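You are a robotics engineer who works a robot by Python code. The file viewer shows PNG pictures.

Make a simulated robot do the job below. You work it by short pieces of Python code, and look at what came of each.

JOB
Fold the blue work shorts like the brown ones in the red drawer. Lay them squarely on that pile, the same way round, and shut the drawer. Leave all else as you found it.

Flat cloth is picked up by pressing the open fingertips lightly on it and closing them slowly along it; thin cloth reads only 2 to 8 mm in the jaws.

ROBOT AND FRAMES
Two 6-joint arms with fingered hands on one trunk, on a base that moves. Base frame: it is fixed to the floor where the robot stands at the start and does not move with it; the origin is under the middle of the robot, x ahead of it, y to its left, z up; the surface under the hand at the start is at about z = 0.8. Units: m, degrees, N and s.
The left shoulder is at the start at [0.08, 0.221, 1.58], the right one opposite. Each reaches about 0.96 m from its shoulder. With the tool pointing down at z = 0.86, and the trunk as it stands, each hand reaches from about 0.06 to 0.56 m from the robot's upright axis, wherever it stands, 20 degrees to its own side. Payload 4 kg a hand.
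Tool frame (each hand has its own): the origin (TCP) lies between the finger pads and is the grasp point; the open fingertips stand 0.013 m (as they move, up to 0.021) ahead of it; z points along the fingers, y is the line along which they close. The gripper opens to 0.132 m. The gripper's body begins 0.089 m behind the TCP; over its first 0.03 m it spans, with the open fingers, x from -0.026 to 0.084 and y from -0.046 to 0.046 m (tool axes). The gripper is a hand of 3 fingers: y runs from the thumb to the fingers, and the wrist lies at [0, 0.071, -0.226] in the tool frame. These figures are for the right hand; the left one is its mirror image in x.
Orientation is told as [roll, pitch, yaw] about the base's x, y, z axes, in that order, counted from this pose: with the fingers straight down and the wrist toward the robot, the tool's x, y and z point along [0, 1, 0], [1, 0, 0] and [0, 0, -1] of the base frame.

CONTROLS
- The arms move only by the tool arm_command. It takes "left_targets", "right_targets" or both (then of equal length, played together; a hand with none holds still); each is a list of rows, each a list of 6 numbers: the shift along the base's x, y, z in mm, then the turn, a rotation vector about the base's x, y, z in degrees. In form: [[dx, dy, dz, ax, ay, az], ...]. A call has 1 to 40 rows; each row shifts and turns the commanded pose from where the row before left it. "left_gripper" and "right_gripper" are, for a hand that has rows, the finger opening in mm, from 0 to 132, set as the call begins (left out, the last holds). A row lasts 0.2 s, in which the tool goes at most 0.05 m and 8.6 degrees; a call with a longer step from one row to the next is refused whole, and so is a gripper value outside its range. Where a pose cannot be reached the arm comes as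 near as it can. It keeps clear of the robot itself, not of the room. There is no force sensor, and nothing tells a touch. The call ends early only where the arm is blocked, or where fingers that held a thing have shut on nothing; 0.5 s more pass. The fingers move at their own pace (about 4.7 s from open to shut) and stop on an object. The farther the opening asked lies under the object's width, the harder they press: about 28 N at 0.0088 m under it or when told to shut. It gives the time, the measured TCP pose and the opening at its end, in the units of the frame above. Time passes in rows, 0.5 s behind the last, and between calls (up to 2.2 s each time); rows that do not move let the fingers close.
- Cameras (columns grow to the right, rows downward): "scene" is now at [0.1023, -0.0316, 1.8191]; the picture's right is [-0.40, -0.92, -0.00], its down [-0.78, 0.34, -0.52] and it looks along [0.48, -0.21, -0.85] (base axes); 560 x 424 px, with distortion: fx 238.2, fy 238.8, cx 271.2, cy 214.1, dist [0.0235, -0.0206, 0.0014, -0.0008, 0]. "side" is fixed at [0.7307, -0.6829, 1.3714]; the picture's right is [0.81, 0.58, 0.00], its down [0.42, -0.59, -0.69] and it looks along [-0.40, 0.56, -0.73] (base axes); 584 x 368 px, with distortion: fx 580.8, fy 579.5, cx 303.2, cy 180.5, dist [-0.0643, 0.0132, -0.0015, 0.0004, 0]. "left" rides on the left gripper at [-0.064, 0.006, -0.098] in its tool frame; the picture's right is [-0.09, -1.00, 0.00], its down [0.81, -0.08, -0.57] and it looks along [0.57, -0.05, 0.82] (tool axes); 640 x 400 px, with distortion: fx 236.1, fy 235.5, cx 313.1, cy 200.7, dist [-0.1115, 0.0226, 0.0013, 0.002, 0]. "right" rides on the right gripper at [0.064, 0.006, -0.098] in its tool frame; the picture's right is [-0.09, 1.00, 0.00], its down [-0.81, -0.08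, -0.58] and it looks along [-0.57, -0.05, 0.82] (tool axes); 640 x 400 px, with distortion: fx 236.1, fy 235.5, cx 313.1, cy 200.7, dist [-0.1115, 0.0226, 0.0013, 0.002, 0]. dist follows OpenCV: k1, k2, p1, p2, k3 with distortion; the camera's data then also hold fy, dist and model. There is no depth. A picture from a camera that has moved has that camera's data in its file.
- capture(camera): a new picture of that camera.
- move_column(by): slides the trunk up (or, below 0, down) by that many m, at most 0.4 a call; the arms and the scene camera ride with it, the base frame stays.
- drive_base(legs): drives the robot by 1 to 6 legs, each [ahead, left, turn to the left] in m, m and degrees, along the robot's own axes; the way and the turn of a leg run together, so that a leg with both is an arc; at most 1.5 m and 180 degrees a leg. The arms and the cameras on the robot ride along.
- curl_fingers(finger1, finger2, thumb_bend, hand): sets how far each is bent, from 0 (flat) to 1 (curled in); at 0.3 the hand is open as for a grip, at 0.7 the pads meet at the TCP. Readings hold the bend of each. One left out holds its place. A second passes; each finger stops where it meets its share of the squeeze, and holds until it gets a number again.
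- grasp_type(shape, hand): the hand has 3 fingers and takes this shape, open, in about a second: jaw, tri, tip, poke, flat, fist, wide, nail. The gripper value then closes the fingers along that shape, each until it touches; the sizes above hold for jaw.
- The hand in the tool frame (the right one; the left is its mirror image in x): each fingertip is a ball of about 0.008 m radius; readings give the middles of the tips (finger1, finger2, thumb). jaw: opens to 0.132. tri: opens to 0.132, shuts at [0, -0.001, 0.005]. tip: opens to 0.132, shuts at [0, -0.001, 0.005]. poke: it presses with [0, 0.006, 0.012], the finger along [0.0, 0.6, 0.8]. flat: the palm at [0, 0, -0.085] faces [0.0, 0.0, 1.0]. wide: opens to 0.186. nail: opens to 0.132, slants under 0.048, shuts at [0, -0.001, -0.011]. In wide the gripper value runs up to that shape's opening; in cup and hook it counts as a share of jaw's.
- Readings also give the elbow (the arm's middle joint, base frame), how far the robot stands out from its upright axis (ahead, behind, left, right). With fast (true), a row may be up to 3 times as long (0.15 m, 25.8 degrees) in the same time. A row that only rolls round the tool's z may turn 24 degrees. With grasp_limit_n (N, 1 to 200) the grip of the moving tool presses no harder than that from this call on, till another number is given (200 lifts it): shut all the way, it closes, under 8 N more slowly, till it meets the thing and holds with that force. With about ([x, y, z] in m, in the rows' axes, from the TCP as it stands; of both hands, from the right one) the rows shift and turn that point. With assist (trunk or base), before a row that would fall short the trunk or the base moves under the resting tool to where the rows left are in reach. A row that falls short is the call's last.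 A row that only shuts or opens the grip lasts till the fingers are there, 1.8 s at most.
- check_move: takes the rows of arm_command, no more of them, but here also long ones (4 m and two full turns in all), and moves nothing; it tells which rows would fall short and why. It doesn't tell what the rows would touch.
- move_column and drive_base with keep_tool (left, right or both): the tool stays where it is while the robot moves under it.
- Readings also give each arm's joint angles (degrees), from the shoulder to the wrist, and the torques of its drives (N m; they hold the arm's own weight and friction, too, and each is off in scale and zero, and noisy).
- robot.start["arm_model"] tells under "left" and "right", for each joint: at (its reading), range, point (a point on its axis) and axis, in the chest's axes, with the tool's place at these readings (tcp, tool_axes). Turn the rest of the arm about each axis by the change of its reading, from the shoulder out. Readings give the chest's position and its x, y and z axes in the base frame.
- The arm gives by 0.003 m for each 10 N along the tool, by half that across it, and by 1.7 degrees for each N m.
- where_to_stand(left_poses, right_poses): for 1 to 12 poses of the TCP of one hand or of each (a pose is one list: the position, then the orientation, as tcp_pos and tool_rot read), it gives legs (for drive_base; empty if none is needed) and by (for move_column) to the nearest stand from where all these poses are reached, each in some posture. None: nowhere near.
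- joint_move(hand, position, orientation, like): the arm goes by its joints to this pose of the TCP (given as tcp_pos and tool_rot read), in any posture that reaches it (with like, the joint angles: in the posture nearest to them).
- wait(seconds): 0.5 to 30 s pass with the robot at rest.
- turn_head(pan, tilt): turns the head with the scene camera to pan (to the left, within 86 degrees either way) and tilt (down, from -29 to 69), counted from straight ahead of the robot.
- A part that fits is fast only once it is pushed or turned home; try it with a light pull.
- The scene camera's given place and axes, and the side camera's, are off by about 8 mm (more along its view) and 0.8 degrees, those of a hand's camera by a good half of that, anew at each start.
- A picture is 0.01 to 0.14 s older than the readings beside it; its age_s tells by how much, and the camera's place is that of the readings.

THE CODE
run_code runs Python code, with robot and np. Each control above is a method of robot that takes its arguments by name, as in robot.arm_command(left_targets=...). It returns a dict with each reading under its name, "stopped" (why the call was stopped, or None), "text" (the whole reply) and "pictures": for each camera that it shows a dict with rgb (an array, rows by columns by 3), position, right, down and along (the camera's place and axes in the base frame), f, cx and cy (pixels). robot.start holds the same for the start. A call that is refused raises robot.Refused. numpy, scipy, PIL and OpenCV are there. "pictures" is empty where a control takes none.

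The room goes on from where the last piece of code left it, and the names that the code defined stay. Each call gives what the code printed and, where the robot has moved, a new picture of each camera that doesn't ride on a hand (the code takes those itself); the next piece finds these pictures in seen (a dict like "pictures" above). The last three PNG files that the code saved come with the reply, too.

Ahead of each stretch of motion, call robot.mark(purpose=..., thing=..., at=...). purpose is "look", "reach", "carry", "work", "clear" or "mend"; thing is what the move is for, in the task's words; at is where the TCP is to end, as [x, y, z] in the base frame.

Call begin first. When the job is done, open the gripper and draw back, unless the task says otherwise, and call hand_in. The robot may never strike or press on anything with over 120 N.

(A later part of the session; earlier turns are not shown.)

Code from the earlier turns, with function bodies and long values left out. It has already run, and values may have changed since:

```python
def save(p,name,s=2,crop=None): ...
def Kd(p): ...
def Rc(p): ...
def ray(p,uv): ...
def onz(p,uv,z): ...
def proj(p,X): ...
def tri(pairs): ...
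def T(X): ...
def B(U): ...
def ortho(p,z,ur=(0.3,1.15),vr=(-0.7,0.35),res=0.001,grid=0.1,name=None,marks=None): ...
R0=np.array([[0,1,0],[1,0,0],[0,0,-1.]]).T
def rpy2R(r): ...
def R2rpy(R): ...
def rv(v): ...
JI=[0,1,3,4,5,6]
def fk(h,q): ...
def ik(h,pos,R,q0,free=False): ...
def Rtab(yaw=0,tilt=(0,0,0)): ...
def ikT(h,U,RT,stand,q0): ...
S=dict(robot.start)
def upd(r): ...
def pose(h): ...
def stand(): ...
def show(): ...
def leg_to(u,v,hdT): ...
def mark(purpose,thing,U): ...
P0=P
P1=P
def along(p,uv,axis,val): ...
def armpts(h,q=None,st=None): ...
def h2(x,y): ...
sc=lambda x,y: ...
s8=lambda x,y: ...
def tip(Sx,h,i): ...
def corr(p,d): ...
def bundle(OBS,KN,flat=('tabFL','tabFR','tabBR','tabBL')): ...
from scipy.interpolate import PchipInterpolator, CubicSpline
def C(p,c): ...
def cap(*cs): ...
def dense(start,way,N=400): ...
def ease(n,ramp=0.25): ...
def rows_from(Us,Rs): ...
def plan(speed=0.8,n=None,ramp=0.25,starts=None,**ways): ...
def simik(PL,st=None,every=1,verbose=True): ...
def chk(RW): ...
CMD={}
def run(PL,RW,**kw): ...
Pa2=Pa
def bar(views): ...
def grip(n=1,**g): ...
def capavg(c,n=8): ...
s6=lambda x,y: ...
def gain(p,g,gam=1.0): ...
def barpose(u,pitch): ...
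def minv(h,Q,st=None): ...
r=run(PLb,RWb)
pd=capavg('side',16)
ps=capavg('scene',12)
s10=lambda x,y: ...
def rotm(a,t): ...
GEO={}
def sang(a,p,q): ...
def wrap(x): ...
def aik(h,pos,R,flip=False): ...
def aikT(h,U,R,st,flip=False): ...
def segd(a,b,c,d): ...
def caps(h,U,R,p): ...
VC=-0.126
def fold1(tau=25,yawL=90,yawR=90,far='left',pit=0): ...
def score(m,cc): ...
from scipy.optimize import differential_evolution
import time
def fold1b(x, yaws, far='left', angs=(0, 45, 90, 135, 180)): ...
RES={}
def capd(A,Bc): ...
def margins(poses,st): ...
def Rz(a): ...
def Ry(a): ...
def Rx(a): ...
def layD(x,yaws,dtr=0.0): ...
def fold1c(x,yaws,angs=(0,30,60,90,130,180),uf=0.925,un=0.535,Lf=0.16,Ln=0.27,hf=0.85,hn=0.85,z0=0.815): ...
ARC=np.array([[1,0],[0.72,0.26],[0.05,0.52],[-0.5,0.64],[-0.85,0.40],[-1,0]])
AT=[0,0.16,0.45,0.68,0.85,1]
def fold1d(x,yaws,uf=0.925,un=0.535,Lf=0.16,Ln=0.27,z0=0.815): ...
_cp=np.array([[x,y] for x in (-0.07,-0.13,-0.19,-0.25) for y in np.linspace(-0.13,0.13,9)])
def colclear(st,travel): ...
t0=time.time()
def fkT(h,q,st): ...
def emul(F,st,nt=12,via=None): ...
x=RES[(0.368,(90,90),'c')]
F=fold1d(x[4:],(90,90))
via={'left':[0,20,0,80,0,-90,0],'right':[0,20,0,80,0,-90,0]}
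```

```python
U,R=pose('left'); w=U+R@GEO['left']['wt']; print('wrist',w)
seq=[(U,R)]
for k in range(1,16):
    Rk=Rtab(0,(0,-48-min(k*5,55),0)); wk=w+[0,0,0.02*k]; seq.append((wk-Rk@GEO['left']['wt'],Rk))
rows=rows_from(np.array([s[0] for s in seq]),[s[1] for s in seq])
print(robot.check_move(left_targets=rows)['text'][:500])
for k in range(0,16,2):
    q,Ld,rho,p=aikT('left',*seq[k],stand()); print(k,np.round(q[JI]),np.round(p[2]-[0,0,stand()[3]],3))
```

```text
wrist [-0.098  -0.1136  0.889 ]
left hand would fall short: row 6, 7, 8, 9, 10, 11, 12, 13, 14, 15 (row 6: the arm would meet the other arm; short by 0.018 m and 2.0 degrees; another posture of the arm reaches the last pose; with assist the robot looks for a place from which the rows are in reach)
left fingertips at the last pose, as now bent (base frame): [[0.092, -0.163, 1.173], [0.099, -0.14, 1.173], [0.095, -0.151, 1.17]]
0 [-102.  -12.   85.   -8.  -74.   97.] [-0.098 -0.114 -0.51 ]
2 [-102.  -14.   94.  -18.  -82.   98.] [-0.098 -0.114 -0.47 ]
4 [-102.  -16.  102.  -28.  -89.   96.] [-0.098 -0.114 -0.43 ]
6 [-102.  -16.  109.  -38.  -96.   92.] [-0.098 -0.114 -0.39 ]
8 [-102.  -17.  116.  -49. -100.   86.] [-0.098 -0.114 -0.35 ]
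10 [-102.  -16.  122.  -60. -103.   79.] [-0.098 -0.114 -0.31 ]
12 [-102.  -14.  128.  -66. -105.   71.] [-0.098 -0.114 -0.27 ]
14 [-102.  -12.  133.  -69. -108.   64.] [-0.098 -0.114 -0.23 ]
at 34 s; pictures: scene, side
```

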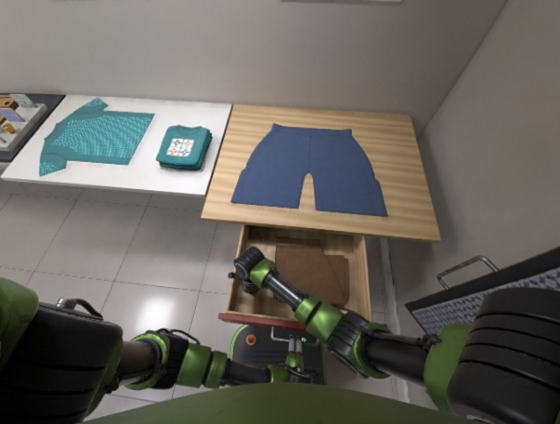

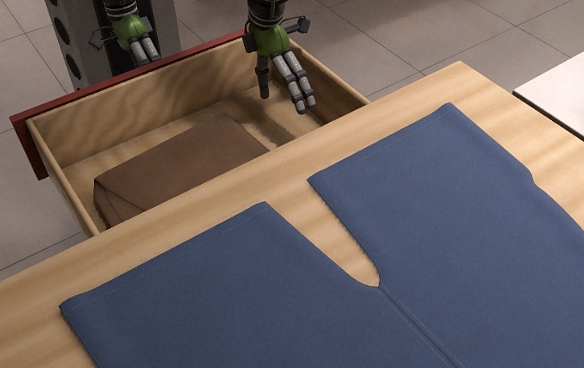

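```python
def chk(RW):
    r=robot.check_move(**{h+'_targets':RW[h] for h in RW}); t=r['text'].split('\nleft finger')[0].split('\nright finger')[0]; print('CHECK:',t); return 'every row' in t
for ub,pt in [(-0.015,-46),(-0.02,-44)]:
    bp=barpose(ub,pt)
    PL,RW=plan(left=[bp,(bp[0]-bp[1][:,2]*0.025,bp[1]),(bp[0]+[-0.015,0,0.10],bp[1])],speed=0.5,starts={'left':CMD['left']}); simik(PL); chk(RW)
```

```text
left n 8 maxerr [0.008 2.572] qmin [-107.  -15.   86.   -8.  -93.   98.] qmax [-102.  -12.  107.   -3.  -75.  101.] qend [-107.  -15.  107.   -4.  -93.  100.] maxstep 4.6
CHECK: left hand would fall short: row 3, 4 (row 3: joint 1 at its end (1 is at the shoulder); short by 0.021 m and 0.0 degrees; no clear posture reaches the last pose from here; it does with the base 0.0 m ahead and 0.1 to the left; it does with the tool turned by [5.0, 14.0, 0.0] degrees about the base axes; with assist the robot looks for a place from which the rows are in reach)
left n 8 maxerr [0.007 2.185] qmin [-107.  -15.   86.   -8.  -93.   98.] qmax [-102.  -12.  107.   -2.  -75.  101.] qend [-107.  -15.  107.   -2.  -93.  100.] maxstep 4.7
CHECK: left hand would fall short: row 3, 4 (row 3: joint 1 at its end (1 is at the shoulder); short by 0.016 m and 1.0 degrees; no clear posture reaches the last pose from here; it does with the base 0.0 m ahead and 0.1 to the left; it does with the tool turned by [5.0, 14.0, 0.0] degrees about the base axes; with assist the robot looks for a place from which the rows are in reach)
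at 34 s; pictures: scene, side
```

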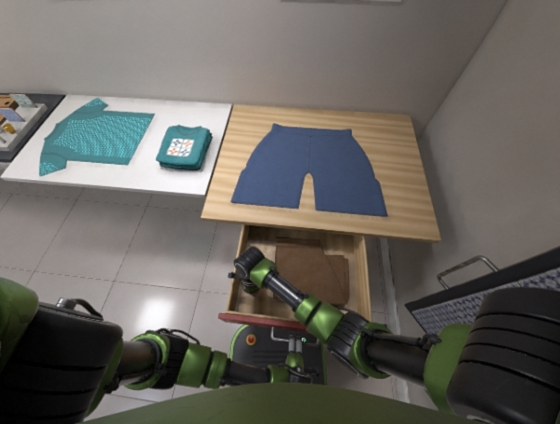

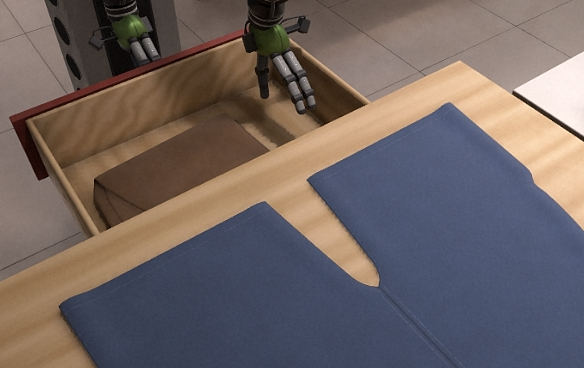

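```python
RRt=Ry(-25)@Rz(70)@R0
PL,RW=plan(right=[([0.235,0.03,0.80],Ry(-28)@Rz(8)@R0),([0.30,-0.08,0.89],Ry(-32)@Rz(35)@R0),([0.36,-0.2,0.94],Ry(-35)@Rz(70)@R0)],left=[barpose(0.004,-46.5)],starts={'left':CMD['left']})
Q=simik(PL); assert chk(RW)
print(minv('right',Q['right'])[:,3].min(0))
mark('work','red drawer',barpose(-0.018,-43)[0])
r=run(PL,RW); print(S['left_joint torques'],S['left_fingertips'])
for ub,pt in [(-0.007,-45),(-0.018,-43)]:
    if r['stopped'] or (pose('left')[0]-CMD['left'][0])[0]>0.0035 or S['left_opening']>0.002: print('resistance'); break
    PL,RW=plan(left=[barpose(ub,pt)],n=2,ramp=0,starts={'left':CMD['left']})
    r=run(PL,RW); print(S['left_joint torques'],S['left_fingertips'])
ps=capavg('scene',8); pd=capavg('side',4); P6={'scene':ps,'side':pd}; show()
ortho(gain(ps,1.6),0.658,ur=(0.0,0.5),vr=(-0.42,0.18),res=0.0006,grid=0.05,name='o_scene.png')
```

```text
right n 17 maxerr [0.015 8.578] qmin [ -50.  -11.   79.  -45. -115.  -49.] qmax [-22.   4. 124.  14. -91.  56.] qend [ -22.   -8.  124.  -45. -112.  -49.] maxstep 11.7
left n 17 maxerr [0. 0.] qmin [-104.  -12.   86.   -8.  -75.   98.] qmax [-102.  -12.   86.   -7.  -75.   99.] qend [-104.  -12.   86.   -7.  -75.   99.] maxstep 0.1
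CHECK: right hand would fall short: row 6, 7, 8, 9, 10, 11, 12, 13, 14, 15 (row 6: joint 5 at its end (1 is at the shoulder); short by 0.007 m and 1.0 degrees; another posture of the arm reaches the last pose; with assist the robot looks for a place from which the rows are in reach)
Traceback (most recent call last):
  File "code33", line 4, in <module>
    Q=simik(PL); assert chk(RW)
                        ~~~^^^^
AssertionError
at 34 s; pictures: scene, side
```

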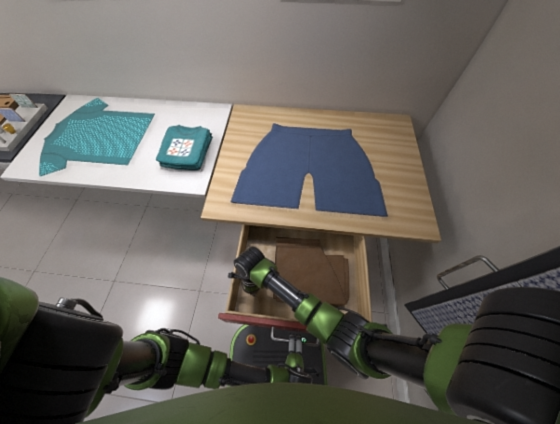

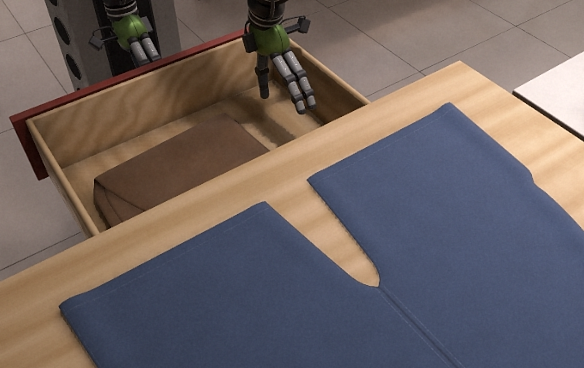

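```python
def jway(h,targets,st=None,k=6):
    """waypoints (U,R) along a joint-space spline through the target poses"""
    st=st or stand(); qs=[aikT(h,*pose(h),st)[0]]+[aikT(h,np.array(U),R,st)[0] for U,R in targets]
    qs=np.array(qs); t=np.r_[0,np.cumsum(np.abs(np.diff(qs,axis=0)).max(1)+5)]
    f=PchipInterpolator(t,qs); n=max(k*len(targets),int(t[-1]/10))
    W=[fkT(h,f(x),st) for x in np.linspace(0,t[-1],n+1)[1:]]
    W[-1]=(np.array(targets[-1][0],float),targets[-1][1]); return W
def report(PL,st=None):
    st=st or stand(); n=len(next(iter(PL.values()))[0])
    F=[{h:((PL[h][0][i],PL[h][1][i]) if h in PL else pose(h)) for h in ('left','right')} for i in range(n)]
    print('rows',n-1,margins(F,st))
    for h in PL:
        tips=np.array([[U+R@np.array([x,y,0.005]) for x,y in ((0.012,0.075),(-0.012,0.075),(0,-0.075))] for U,R in zip(*PL[h])]).reshape(-1,3)
        m=tips[:,0]>0.39; print(' ',h,'qend',np.round(aikT(h,PL[h][0][-1],PL[h][1][-1],st)[0][JI]),'lowest open tip over table',tips[m,2].min().round(3) if m.any() else None)
tr=(np.array([0.37,-0.20,0.94]),Ry(-30)@Rz(105)@R0)
PL,RW=plan(right=jway('right',[([0.24,0.03,0.80],Ry(-32)@Rz(15)@R0),tr]),left=[barpose(0.004,-46.5)],starts={'left':CMD['left']})
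report(PL); print(np.round(PL['right'][0][::2],3)); assert chk(RW)
mark('work','red drawer',barpose(-0.018,-43)[0])
r=run(PL,RW); print(S['left_joint torques'],S['left_fingertips'])
for ub,pt in [(-0.007,-45),(-0.018,-43)]:
    if r['stopped'] or (pose('left')[0]-CMD['left'][0])[0]>0.0035 or S['left_opening']>0.002: print('resistance'); break
    PL,RW=plan(left=[barpose(ub,pt)],n=2,ramp=0,starts={'left':CMD['left']})
    r=run(PL,RW); print(S['left_joint torques'],S['left_fingertips'])
ps=capavg('scene',8); pd=capavg('side',4); P6={'scene':ps,'side':pd}; show()
ortho(gain(ps,1.6),0.658,ur=(0.0,0.5),vr=(-0.42,0.18),res=0.0006,grid=0.05,name='o_scene.png')
```

```text
rows 24 {'joint': 3.76, 'wj': ('left', 0), 'reach': 0.1148, 'arms': 0.0692, 'sing': 0.275, 'leaf': 0.132}
  right qend [-23. -10. 123. -53. -95. -79.] lowest open tip over table None
  left qend [-103.  -12.   86.   -7.  -75.   98.] lowest open tip over table None
[[ 0.224  0.05   0.71 ]
 [ 0.225  0.047  0.723]
 [ 0.23   0.039  0.758]
 [ 0.248  0.029  0.809]
 [ 0.28   0.022  0.852]
 [ 0.307  0.006  0.891]
 [ 0.33  -0.018  0.919]
 [ 0.347 -0.049  0.935]
 [ 0.359 -0.086  0.942]
 [ 0.367 -0.128  0.943]
 [ 0.37  -0.166  0.941]
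 [ 0.37  -0.19   0.94 ]
 [ 0.37  -0.2    0.94 ]]
CHECK: every row is in reach
right at [ 0.371  -0.2011  0.94  ] err mm [ 1.  -1.1  0. ] rot err 0.5 open 0.1319
left at [ 0.0127 -0.1146  0.6856] err mm [ 2.2 -0.6 -2.7] rot err 0.4 open 0.0
[-1.33, 8.55, 2.75, 12.12, -0.7, -0.97, 0.12] [[-0.0116, 0.0002, 0.0017], [0.0117, 0.0002, 0.0021], [0.0005, -0.0021, 0.0005]]
left at [ 0.0012 -0.1147  0.6854] err mm [ 1.8 -0.7 -2.7] rot err 0.4 open 0.0
[-2.59, 9.16, 2.83, 13.57, -0.5, -0.76, 0.0] [[-0.0116, 0.0002, 0.0017], [0.0117, 0.0002, 0.0021], [0.0005, -0.0021, 0.0005]]
left at [-0.0098 -0.1145  0.6849] err mm [ 2.  -0.5 -3. ] rot err 0.3 open 0.0
[-1.74, 9.47, 2.51, 12.15, -0.42, -1.06, 0.05] [[-0.0116, 0.0002, 0.0017], [0.0117, 0.0002, 0.0021], [0.0005, -0.0021, 0.0005]]
left U [-0.0098 -0.1145  0.6849] rpyT [  0.1 -43.2  -0.2] open 0.0 q [-105.6, -12.5, 0.0, 87.1, -3.4, -75.2, 100.0]
right U [ 0.3703 -0.2004  0.9401] rpyT [-29.4   7.1 103.3] open 0.1319 q [-23.2, -10.2, 0.0, 124.0, -53.1, -95.1, -78.9]
stand [-0.123 -0.071  6.6    1.399] t 40.9
at 41 s; pictures: scene, side, o_scene.png
```

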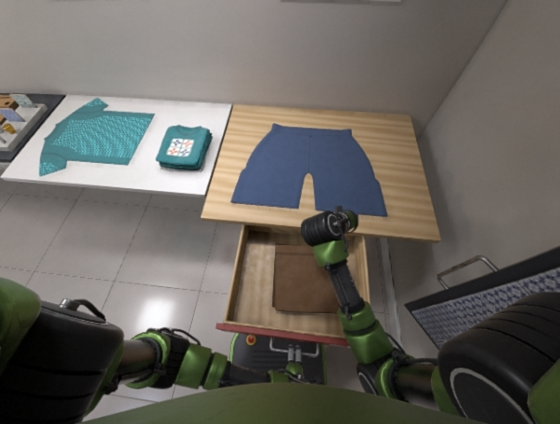

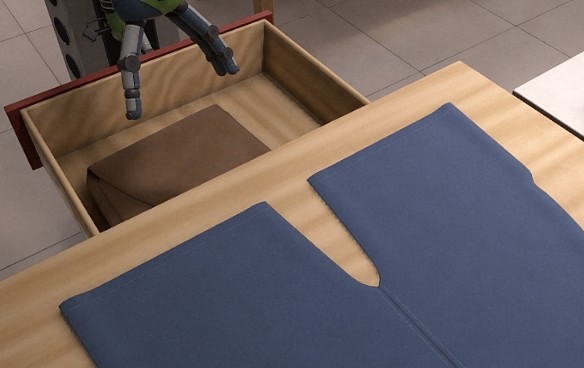

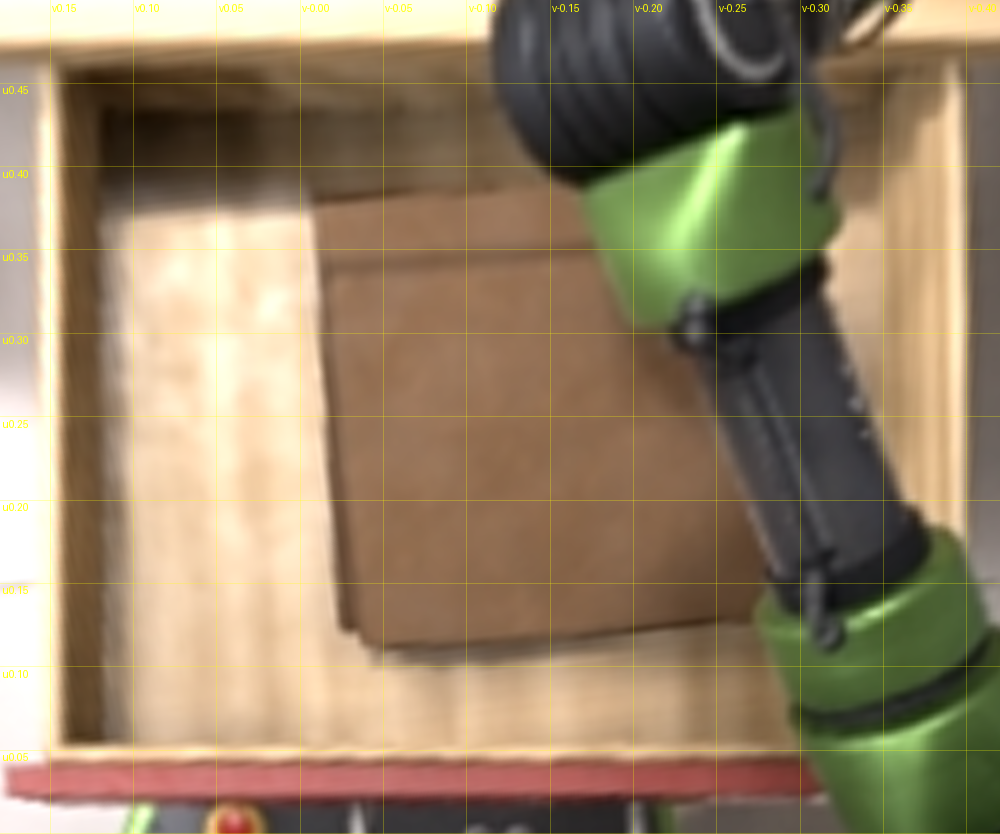

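```python
TRAV=0.40
def F1(y):
    F=fold1d(y,(90,90),uf=0.93,un=0.53,Lf=0.125,Ln=0.24)
    pre={h:(F[0][h][0]+[0,0.03,0.0],F[0][h][1]) for h in F[0]}; up={h:(F[0][h][0]+[0,0.03,0.04],F[0][h][1]) for h in F[0]}
    return [up,pre]+F
def cost(x):
    y=x[4:]; pen=(abs(y[1])+abs(y[6]))*2e-4+(abs(y[0])+abs(y[5]))*1e-4-(y[3]+y[8])*1.5e-4+(abs(y[4])+abs(y[9]))*3e-4+(abs(y[2]-y[3]/3)+abs(y[7]-y[8]/3))*1e-4
    return -score(margins(F1(y),x[:4]),colclear(x[:4],TRAV)-0.015)+pen
hb=[(-30,30),(-30,25),(-30,40),(0,35),(-20,20)]; hb2=[(-35,10),(-30,10),(-30,45),(5,35),(-20,20)]
s=differential_evolution(cost,[(0.3,0.47),(0.22,0.42),(-80,-45),(1.28,1.5)]+hb+hb2,popsize=5,maxiter=130,seed=4,polish=False,mutation=(0.4,0.8),recombination=0.9,tol=0)
XF=s.x; print(np.round(XF[:4],3),np.round(XF[4:]),margins(F1(XF[4:]),XF[:4]),colclear(XF[:4],TRAV))
for f in F1(XF[4:]): print([np.round(aikT(h,*f[h],XF[:4])[0][JI]) for h in f],margins([f],XF[:4]))
def arcpath(a,b,n=20):
    th=np.radians(b[2]-a[2]); d=Rz(-a[2])[:2,:2]@(np.array(b[:2])-a[:2])
    Vm=lambda t:np.eye(2) if abs(t)<1e-6 else np.array([[np.sin(t),-(1-np.cos(t))],[1-np.cos(t),np.sin(t)]])/t
    tw=np.linalg.solve(Vm(th),d)
    return [np.r_[a[:2]+Rz(a[2])[:2,:2]@Vm(th*s_)@(tw*s_),a[2]+np.degrees(th*s_),0] for s_ in np.linspace(0,1,n+1)],[float(tw[0]),float(tw[1]),float(np.degrees(th))]
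a=np.array(stand())
pth,leg=arcpath(a,XF[:4]); print(leg,[round(colclear(p_,TRAV),3) for p_ in pth])
```

```text
[  0.371   0.329 -63.518   1.339] [  0. -16.  -0.   0.  -0.   0.   0.   6.  17.  15.] {'joint': 8.68, 'wj': ('right', 5), 'reach': 0.0434, 'arms': 0.0434, 'sing': 0.303, 'leaf': 0.247} 0.058401175479431355
[array([ 25.,   8., 107.,  30., -87., 135.]), array([ -73.,   -9.,  125.,  -42., -106., -111.])] {'joint': 8.68, 'wj': ('right', 5), 'reach': 0.2279, 'arms': 0.0434, 'sing': 0.306, 'leaf': 0.577}
[array([ 25.,   6., 102.,  30., -82., 131.]), array([ -73.,  -10.,  119.,  -41., -101., -107.])] {'joint': 14.01, 'wj': ('right', 5), 'reach': 0.2057, 'arms': 0.0446, 'sing': 0.306, 'leaf': 0.575}
[array([ 22.,   9.,  98.,  29., -80., 134.]), array([ -67.,  -11.,  120.,  -39.,  -98., -111.])] {'joint': 17.45, 'wj': ('right', 5), 'reach': 0.1898, 'arms': 0.0621, 'sing': 0.303, 'leaf': 0.578}
[array([ 19.,  14.,  97.,  27., -82., 138.]), array([ -53.,   -7.,  127.,  -34., -100., -127.])] {'joint': 15.23, 'wj': ('right', 5), 'reach': 0.1868, 'arms': 0.1109, 'sing': 0.307, 'leaf': 0.55}
[array([ 12.,  24.,  87.,  24., -79., 144.]), array([ -26.,    9.,  122.,  -20., -101., -151.])] {'joint': 13.97, 'wj': ('right', 5), 'reach': 0.1458, 'arms': 0.2329, 'sing': 0.38, 'leaf': 0.407}
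[array([  6.,  31.,  78.,  16., -72., 146.]), array([ -12.,   26.,  103.,   -9., -100., -160.])] {'joint': 12.29, 'wj': ('right', 6), 'reach': 0.1132, 'arms': 0.2633, 'sing': 0.487, 'leaf': 0.307}
[array([  2.,  35.,  66.,  11., -61., 146.]), array([  -6.,   33.,   80.,   -5.,  -87., -162.])] {'joint': 9.63, 'wj': ('right', 6), 'reach': 0.0746, 'arms': 0.2584, 'sing': 0.568, 'leaf': 0.26}
[array([ -1.,  37.,  53.,   7., -49., 146.]), array([  -3.,   39.,   53.,   -2.,  -69., -163.])] {'joint': 8.68, 'wj': ('right', 6), 'reach': 0.0434, 'arms': 0.2519, 'sing': 0.601, 'leaf': 0.247}
[0.25999534998505625, 0.6254745270087657, -70.11767966937764] [np.float64(0.152), np.float64(0.149), np.float64(0.145), np.float64(0.134), np.float64(0.125), np.float64(0.117), np.float64(0.11), np.float64(0.094), np.float64(0.081), np.float64(0.069), np.float64(0.059), np.float64(0.051), np.float64(0.045), np.float64(0.052), np.float64(0.075), np.float64(0.097), np.float64(0.117), np.float64(0.135), np.float64(0.141), np.float64(0.1), np.float64(0.058)]
at 41 s; pictures: none, as the robot has not moved
```

```python
def rel(X,st): return Rz(-st[2])@(np.asarray(X)-[st[0],st[1],0])
st1=(-0.121,-0.072,6.6)
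print('column plate',[rel(T(onz(C(P1['side'],'side'),uv,0.25)),st1) for uv in [(122,195),(203,150),(98,172)]])
print('column left cam',[np.round(onz(C(P0['left'],'left'),h2(*uv),0.25),3) for uv in [(945,265),(1012,110),(992,300),(1100,118)]])
SF=np.array([0.371,0.329,-63.5,1.335])
def carried(U,R,stA,stB):
    """pose that, riding from stand stA to stB, arrives at (U,R)"""
    M=Rz(stA[2]-stB[2]); return M@(np.array(U)-[stB[0],stB[1],stB[3]])+[stA[0],stA[1],stA[3]],M@R
RV=Rz(90)@R0
tl=carried([0.92,0.035,0.885],RV,stand(),SF); print(tl[0])
U,R=CMD['left']; Rr=Rtab(0,(0,-37,0))
w1=(U-R[:,2]*0.024,Rr); w2=(w1[0]+[0.004,0.005,0.085],Rtab(0,(0,-32,0)))
PL,RW=plan(left=[w1,w2],speed=0.5,starts={'left':CMD['left']}); report(PL); ok=chk(RW)
_p=pose
def jway(h,targets,st=None,k=6,start=None):
    st=st or stand(); qs=[aikT(h,*(start or pose(h)),st)[0]]+[(aikT(h,np.array(t_[0]),t_[1],st)[0] if len(t_)==2 else np.array(t_,float)) for t_ in targets]
    qs=np.array(qs); t=np.r_[0,np.cumsum(np.abs(np.diff(qs,axis=0)).max(1)+5)]
    f=PchipInterpolator(t,qs); n=max(k*len(targets),int(t[-1]/10))
    W=[fkT(h,f(x),st) for x in np.linspace(0,t[-1],n+1)[1:]]
    if len(targets[-1])==2: W[-1]=(np.array(targets[-1][0],float),targets[-1][1])
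    return W
way=[w1,w2]+jway('left',[([0.08,0.0,0.83],Ry(-22)@Rz(25)@R0),tl],start=w2)
PL,RW=plan(left=way,speed=0.95,ramp=0.15,starts={'left':CMD['left']}); report(PL); print(np.round(PL['left'][0],3)); chk({'left':RW['left'][:40]})
```

```text
column plate [array([-0.0591, -0.1254,  0.25  ]), array([-0.0558,  0.1336,  0.25  ]), array([-0.177 , -0.1308,  0.25  ])]
column left cam [array([-0.071,  0.118,  0.25 ]), array([-0.072, -0.127,  0.25 ]), array([-0.194,  0.17 ,  0.25 ]), array([-0.219, -0.138,  0.25 ])]
[0.3404 0.345  0.9495]
rows 7 {'joint': 1.79, 'wj': ('left', 0), 'reach': 0.1482, 'arms': 0.0507, 'sing': 0.268, 'leaf': 0.132}
  left qend [-99. -18. 112.   8. -94.  93.] lowest open tip over table None
CHECK: every row is in reach
rows 30 {'joint': 1.79, 'wj': ('left', 0), 'reach': 0.1482, 'arms': 0.0507, 'sing': 0.182, 'leaf': 0.132}
  left qend [ 25.   8. 112.  30. -92. 138.] lowest open tip over table 0.93
[[-0.012 -0.114  0.688]
 [-0.016 -0.114  0.69 ]
 [-0.025 -0.114  0.697]
 [-0.028 -0.114  0.714]
 [-0.027 -0.113  0.755]
 [-0.024 -0.109  0.791]
 [ 0.005 -0.075  0.796]
 [ 0.03  -0.045  0.811]
 [ 0.052 -0.025  0.823]
 [ 0.07  -0.008  0.829]
 [ 0.088  0.007  0.831]
 [ 0.105  0.021  0.832]
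 [ 0.123  0.033  0.834]
 [ 0.141  0.046  0.837]
 [ 0.16   0.06   0.841]
 [ 0.177  0.074  0.845]
 [ 0.195  0.09   0.849]
 [ 0.212  0.106  0.854]
 [ 0.229  0.124  0.859]
 [ 0.244  0.143  0.865]
 [ 0.259  0.163  0.872]
 [ 0.273  0.184  0.879]
 [ 0.286  0.205  0.887]
 [ 0.298  0.228  0.895]
 [ 0.309  0.251  0.905]
 [ 0.318  0.275  0.915]
 [ 0.327  0.299  0.926]
 [ 0.333  0.318  0.936]
 [ 0.337  0.333  0.943]
 [ 0.339  0.341  0.947]
 [ 0.34   0.345  0.949]]
CHECK: every row is in reach
at 41 s; pictures: scene, side
```

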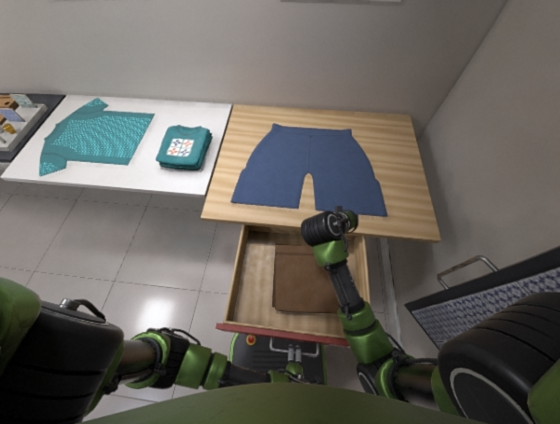

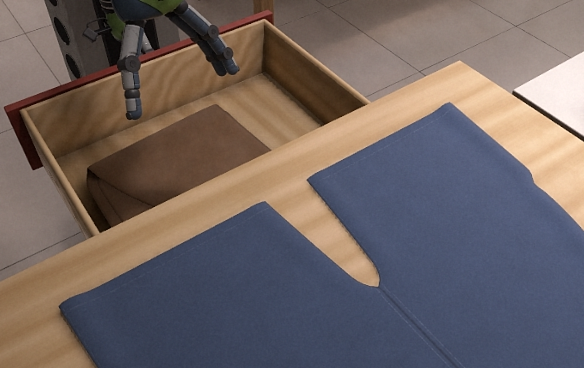

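```python
w2=(w1[0]+[0.006,0.008,0.105],Rtab(0,(0,-33,0)))
way=[w1,w2]+jway('left',[([0.085,0.0,0.85],Ry(-26)@Rz(25)@R0),tl],start=w2)
PL,RW=plan(left=way,speed=0.95,ramp=0.18,starts={'left':CMD['left']}); report(PL); assert chk(RW)
mark('clear','red drawer handle',w2[0])
grip(left=31); print(S['left_fingertips'])
mark('reach','blue work shorts',[0.92,0.035,0.885])
r=run(PL,RW); assert not r['stopped']
P=cap('scene','side','left'); save(P['left'],'left.png',2)
a=np.array(stand()); pth,leg=arcpath(a,SF); print(leg,leg_to(*SF[:3]),min(colclear(p_,TRAV) for p_ in pth))
```

```text
rows 31 {'joint': 1.79, 'wj': ('left', 0), 'reach': 0.1482, 'arms': 0.0536, 'sing': 0.174, 'leaf': 0.132}
  left qend [ 25.   8. 112.  30. -92. 138.] lowest open tip over table 0.924
CHECK: every row is in reach
open 0.0317 0.1319 t 42.3
[[-0.0122, 0.0229, 0.0052], [0.0127, 0.0227, 0.0054], [-0.0004, -0.025, 0.0042]]
left at [0.3406 0.344  0.9485] err mm [ 0.2 -1.  -1. ] rot err 0.2 open 0.0312
[0.2600369854781081, 0.6236207394426394, -70.1] [0.26323821064099956, 0.6223566061719513, -70.10000000000002] 0.044794454231078765
at 50 s; pictures: scene, side, left.png
```

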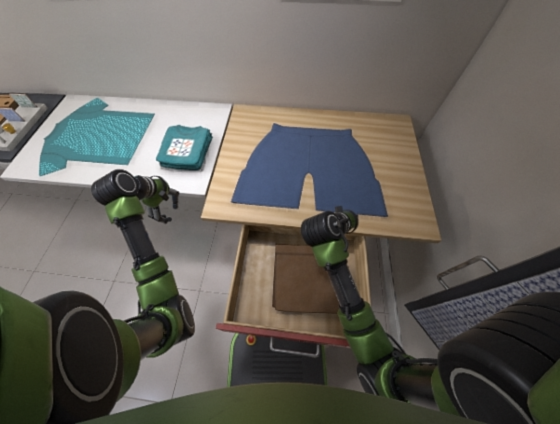

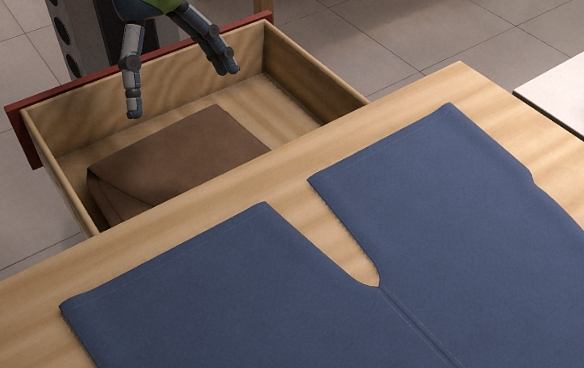

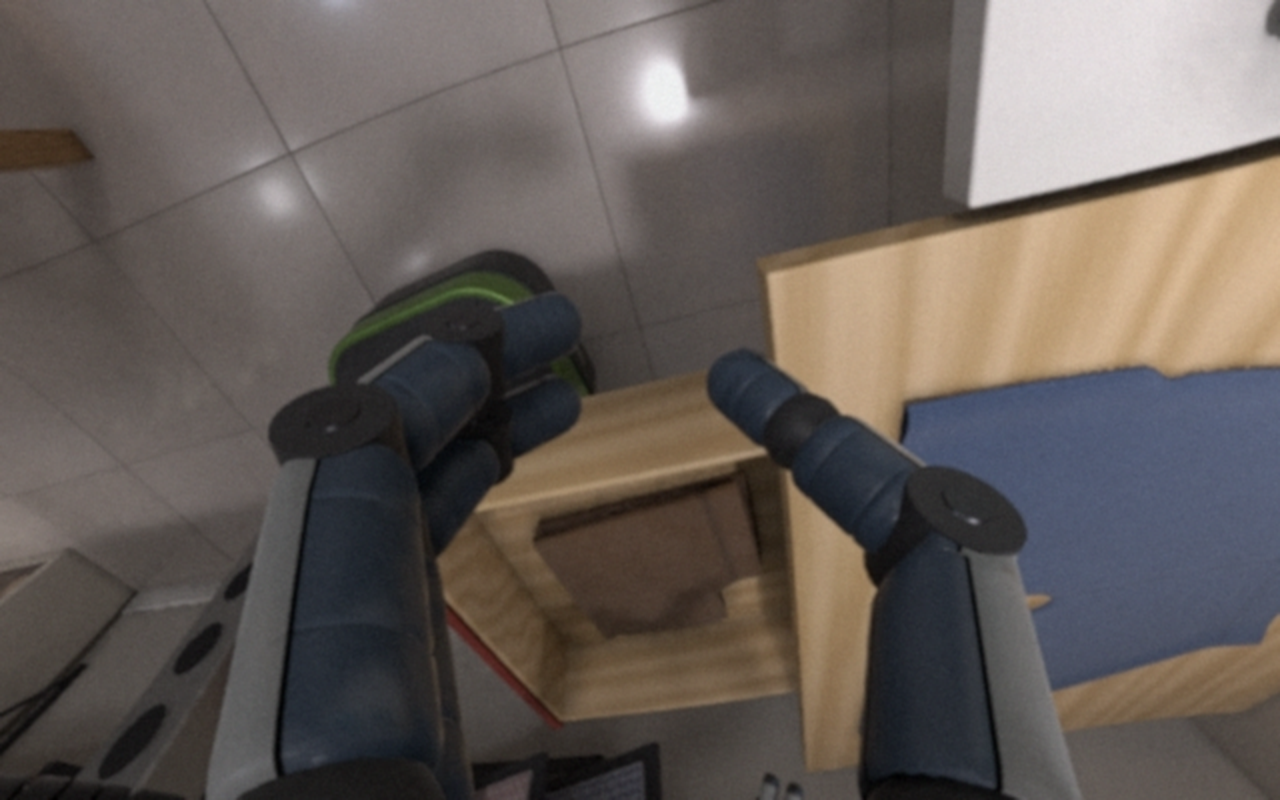

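```python
mark('reach','blue work shorts',[0.92,0.035,0.885])
r=upd(robot.drive_base(legs=[leg_to(*SF[:3])])); show()
assert not r['stopped']
r=upd(robot.move_column(by=-0.06)); show()
P=cap('scene','side','left','right')
save(P['scene'],'scene.png',2); save(P['left'],'left.png',2); save(P['right'],'right.png',2)
print(margins(F1(XF[4:]),stand()))
```

```text
left U [0.9213 0.0481 0.9483] rpyT [-0.2  0.1 90.6] open 0.0312 q [25.0, 7.5, 0.0, 113.2, 30.1, -92.4, 137.7]
right U [ 0.4226 -0.1697  0.9405] rpyT [-29.3   7.2  33.8] open 0.1319 q [-23.2, -10.3, 0.0, 124.1, -53.2, -95.1, -78.9]
stand [  0.372   0.337 -63.3     1.399] t 53.9
left U [0.9206 0.0481 0.8893] rpyT [-0.2  0.1 90.6] open 0.0312 q [25.1, 7.5, 0.0, 113.3, 30.1, -92.4, 137.7]
right U [ 0.4217 -0.1697  0.8812] rpyT [-29.4   7.1  33.8] open 0.1319 q [-23.2, -10.3, 0.0, 124.3, -53.2, -95.2, -79.0]
stand [  0.371   0.337 -63.3     1.339] t 55.3
{'joint': 8.31, 'wj': ('right', 6), 'reach': 0.0354, 'arms': 0.0489, 'sing': 0.302, 'leaf': 0.247}
at 55 s; pictures: scene, side, scene.png, left.png, right.png
```

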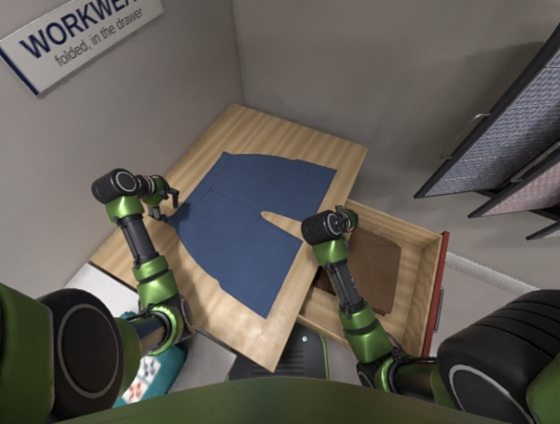

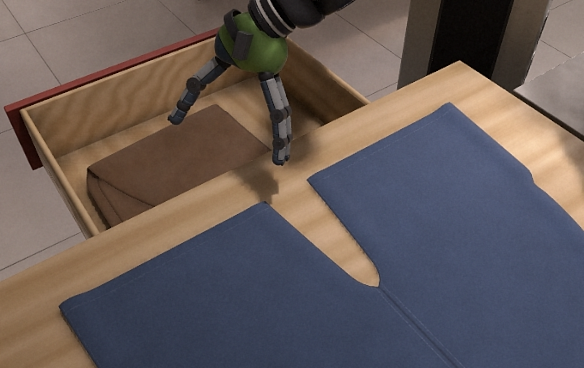

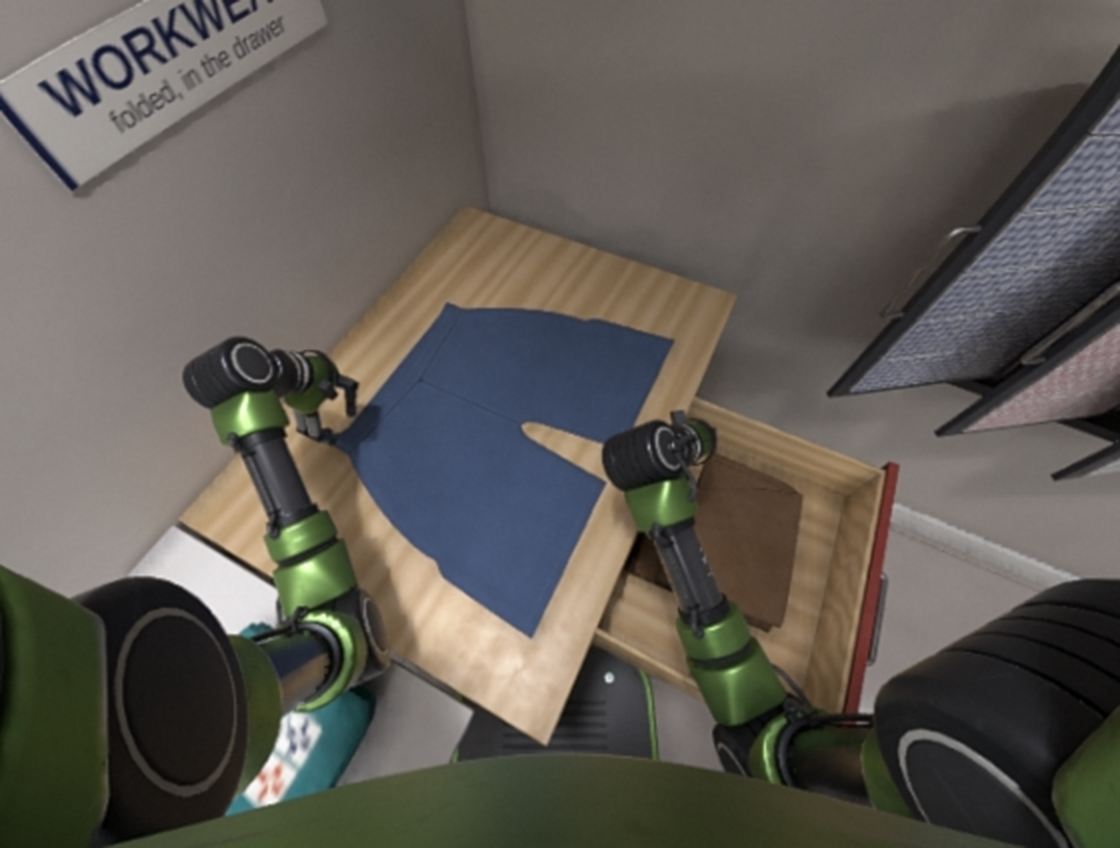

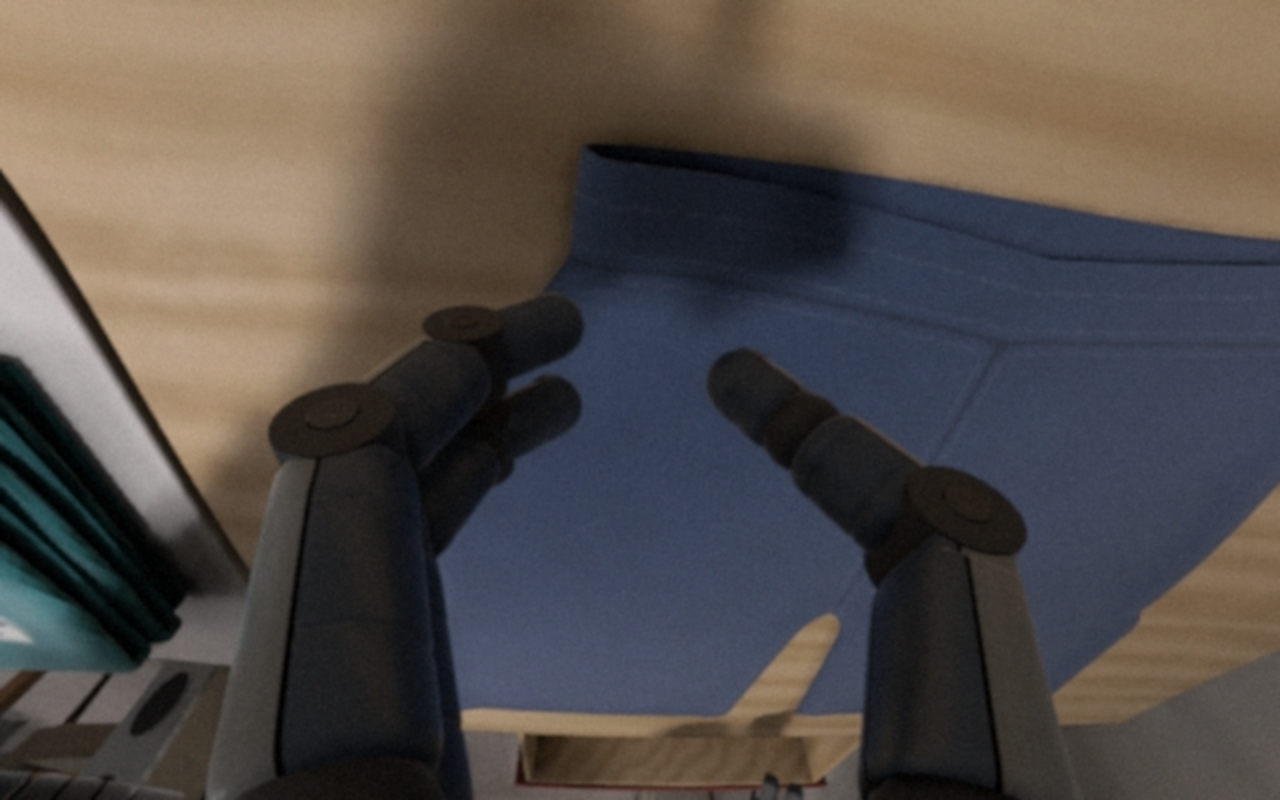

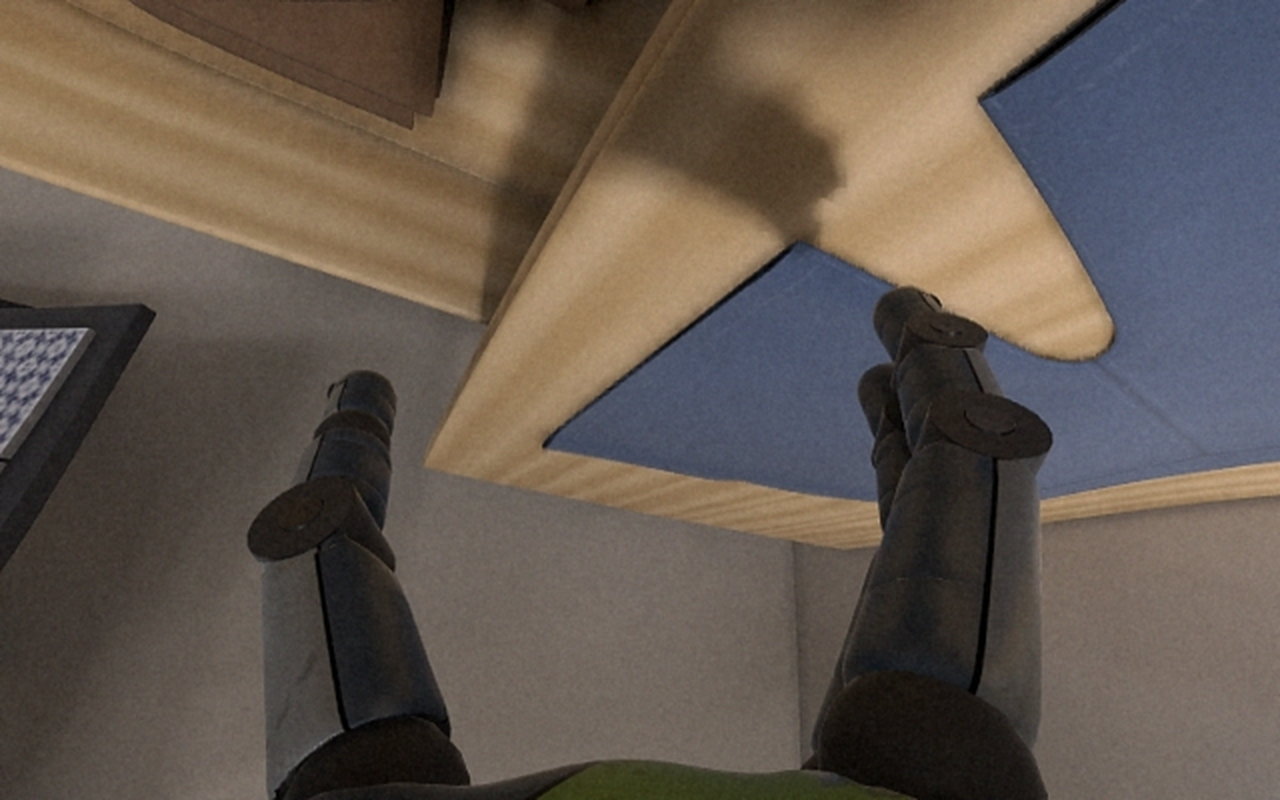

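```python
P7=P
ortho(P['scene'],0.805,ur=(0.38,1.05),vr=(-0.52,0.32),res=0.0007,grid=0.05,name='o_scene.png')
ortho(gain(P['left'],1.5),0.806,ur=(0.82,1.02),vr=(-0.17,0.15),res=0.0003,grid=0.02,name='o_left.png')
for nm,uv in [('FL',(546,745)),('FR',(736,296)),('BR',(470,207)),('BL',(177,522))]: print(nm,T(onz(P['scene'],h2(*uv),0.7997)))
print('waist corner',T(tri([(P['left'],h2(584,148)),(Pa2['left'],h2(496,243))])[0]))
print('leaf tip',T(tri([(P['scene'],h2(828,394)),(P['right'],h2(140,305))])[0]),T(tri([(P['scene'],h2(828,394)),(C(P0['right'],'right'),(214/4,100+352/4))])[0]), proj(P['right'],B([0.167,-0.4766,0.7642]))*2, proj(P['scene'],B([0.167,-0.4766,0.7642]))*2)
```

```text
FL [0.4038 0.2971 0.7997]
FR [ 0.4088 -0.6268  0.7997]
BR [ 1.0976 -0.6294  0.7997]
BL [1.1077 0.3042 0.7997]
waist corner [0.9671 0.0629 0.8219]
leaf tip [ 0.1661 -0.4803  0.7673] [ 0.1716 -0.4739  0.773 ] [[146.6398 302.817 ]] [[827.2154 397.2459]]
at 55 s; pictures: o_scene.png, o_left.png
```

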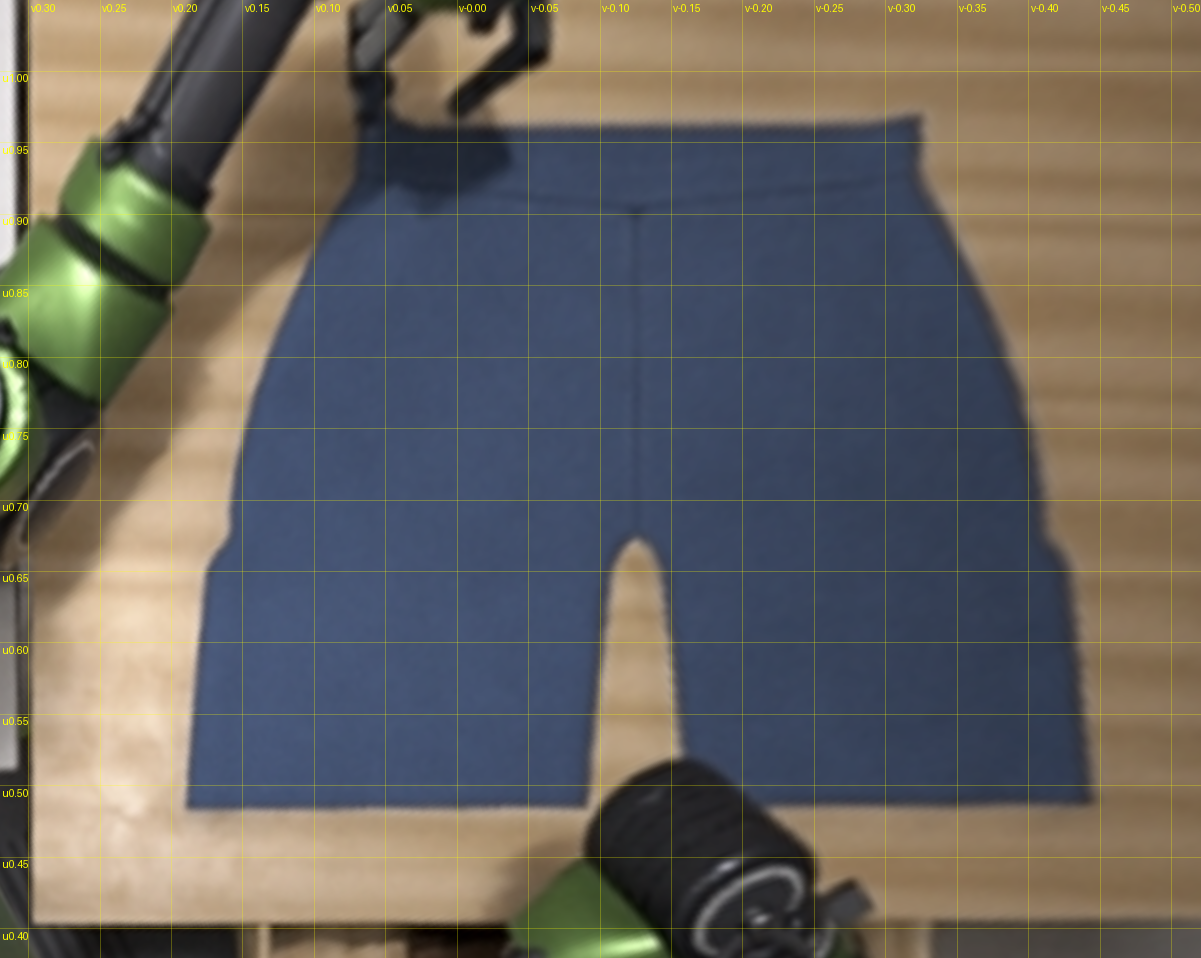

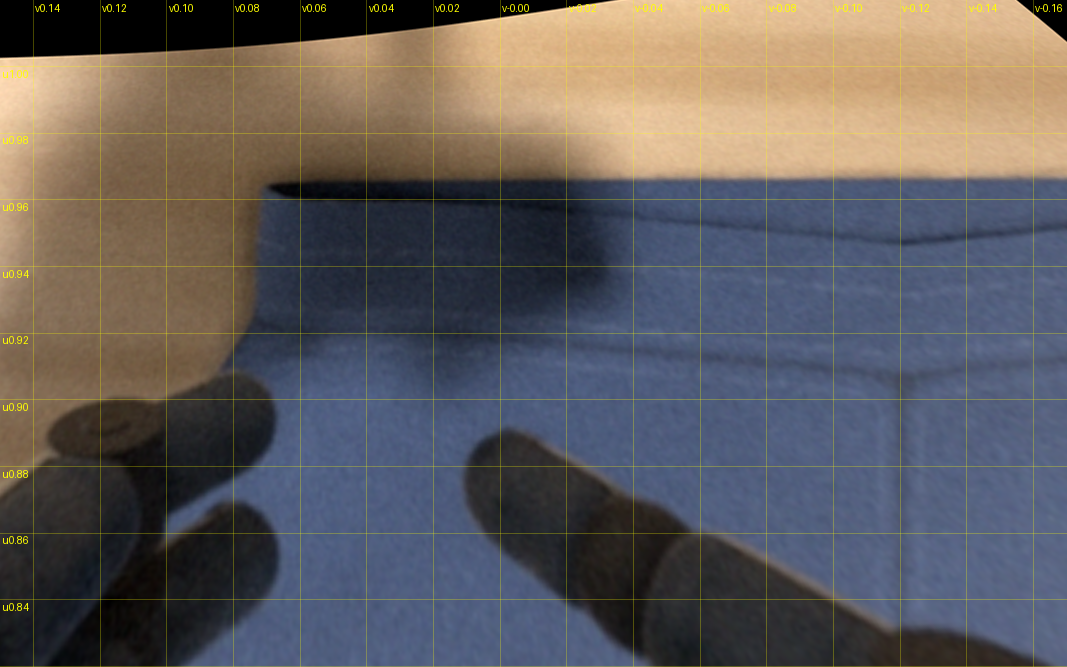

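```python
RL=Rz(90)@R0; RRg=Rz(104)@R0
GL=np.array([0.925,0.022,0.8135]); GR=np.array([0.535,0.141,0.8135])
up=np.array([0,0,0.027])
PL,RW=plan(left=[(GL+up,RL)],right=[([0.47,-0.06,0.878],Ry(-17)@Rz(62)@R0),([0.52,0.09,0.862],Ry(-4)@Rz(95)@R0),(GR+up,RRg)],speed=0.85)
report(PL); assert chk(RW)
mark('reach','blue work shorts, left edge',GR)
r=run(PL,RW,left_gripper=55,right_gripper=55); print(S['left_joint torques'],S['right_joint torques'])
P=cap('scene','side','left','right')
save(gain(P['left'],1.4),'left.png',2); save(gain(P['right'],1.3),'right.png',2)
print(S['left_fingertips'],S['right_fingertips'])
```

```text
rows 15 {'joint': 11.33, 'wj': ('right', 5), 'reach': 0.214, 'arms': 0.0461, 'sing': 0.274, 'leaf': 0.336}
  left qend [ 23.   8. 104.  29. -84. 135.] lowest open tip over table 0.836
  right qend [ -70.   -9.  122.  -41. -104. -110.] lowest open tip over table 0.836
CHECK: every row is in reach
left at [0.9253 0.0222 0.84  ] err mm [ 0.3  0.2 -0.5] rot err 0.2 open 0.0545
right at [0.5358 0.1411 0.8401] err mm [ 0.8  0.1 -0.4] rot err 0.2 open 0.0541
[-1.35, 14.96, 1.91, 10.31, 0.21, 0.08, -0.23] [0.26, 4.39, -0.46, 4.09, -0.52, 0.46, -0.03]
[[-0.0118, 0.0349, 0.0048], [0.0125, 0.0348, 0.0051], [0.0, -0.0354, 0.0043]] [[0.0118, 0.0352, 0.006], [-0.012, 0.0351, 0.0047], [-0.0002, -0.0363, 0.0036]]
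at 59 s; pictures: scene, side, left.png, right.png
```

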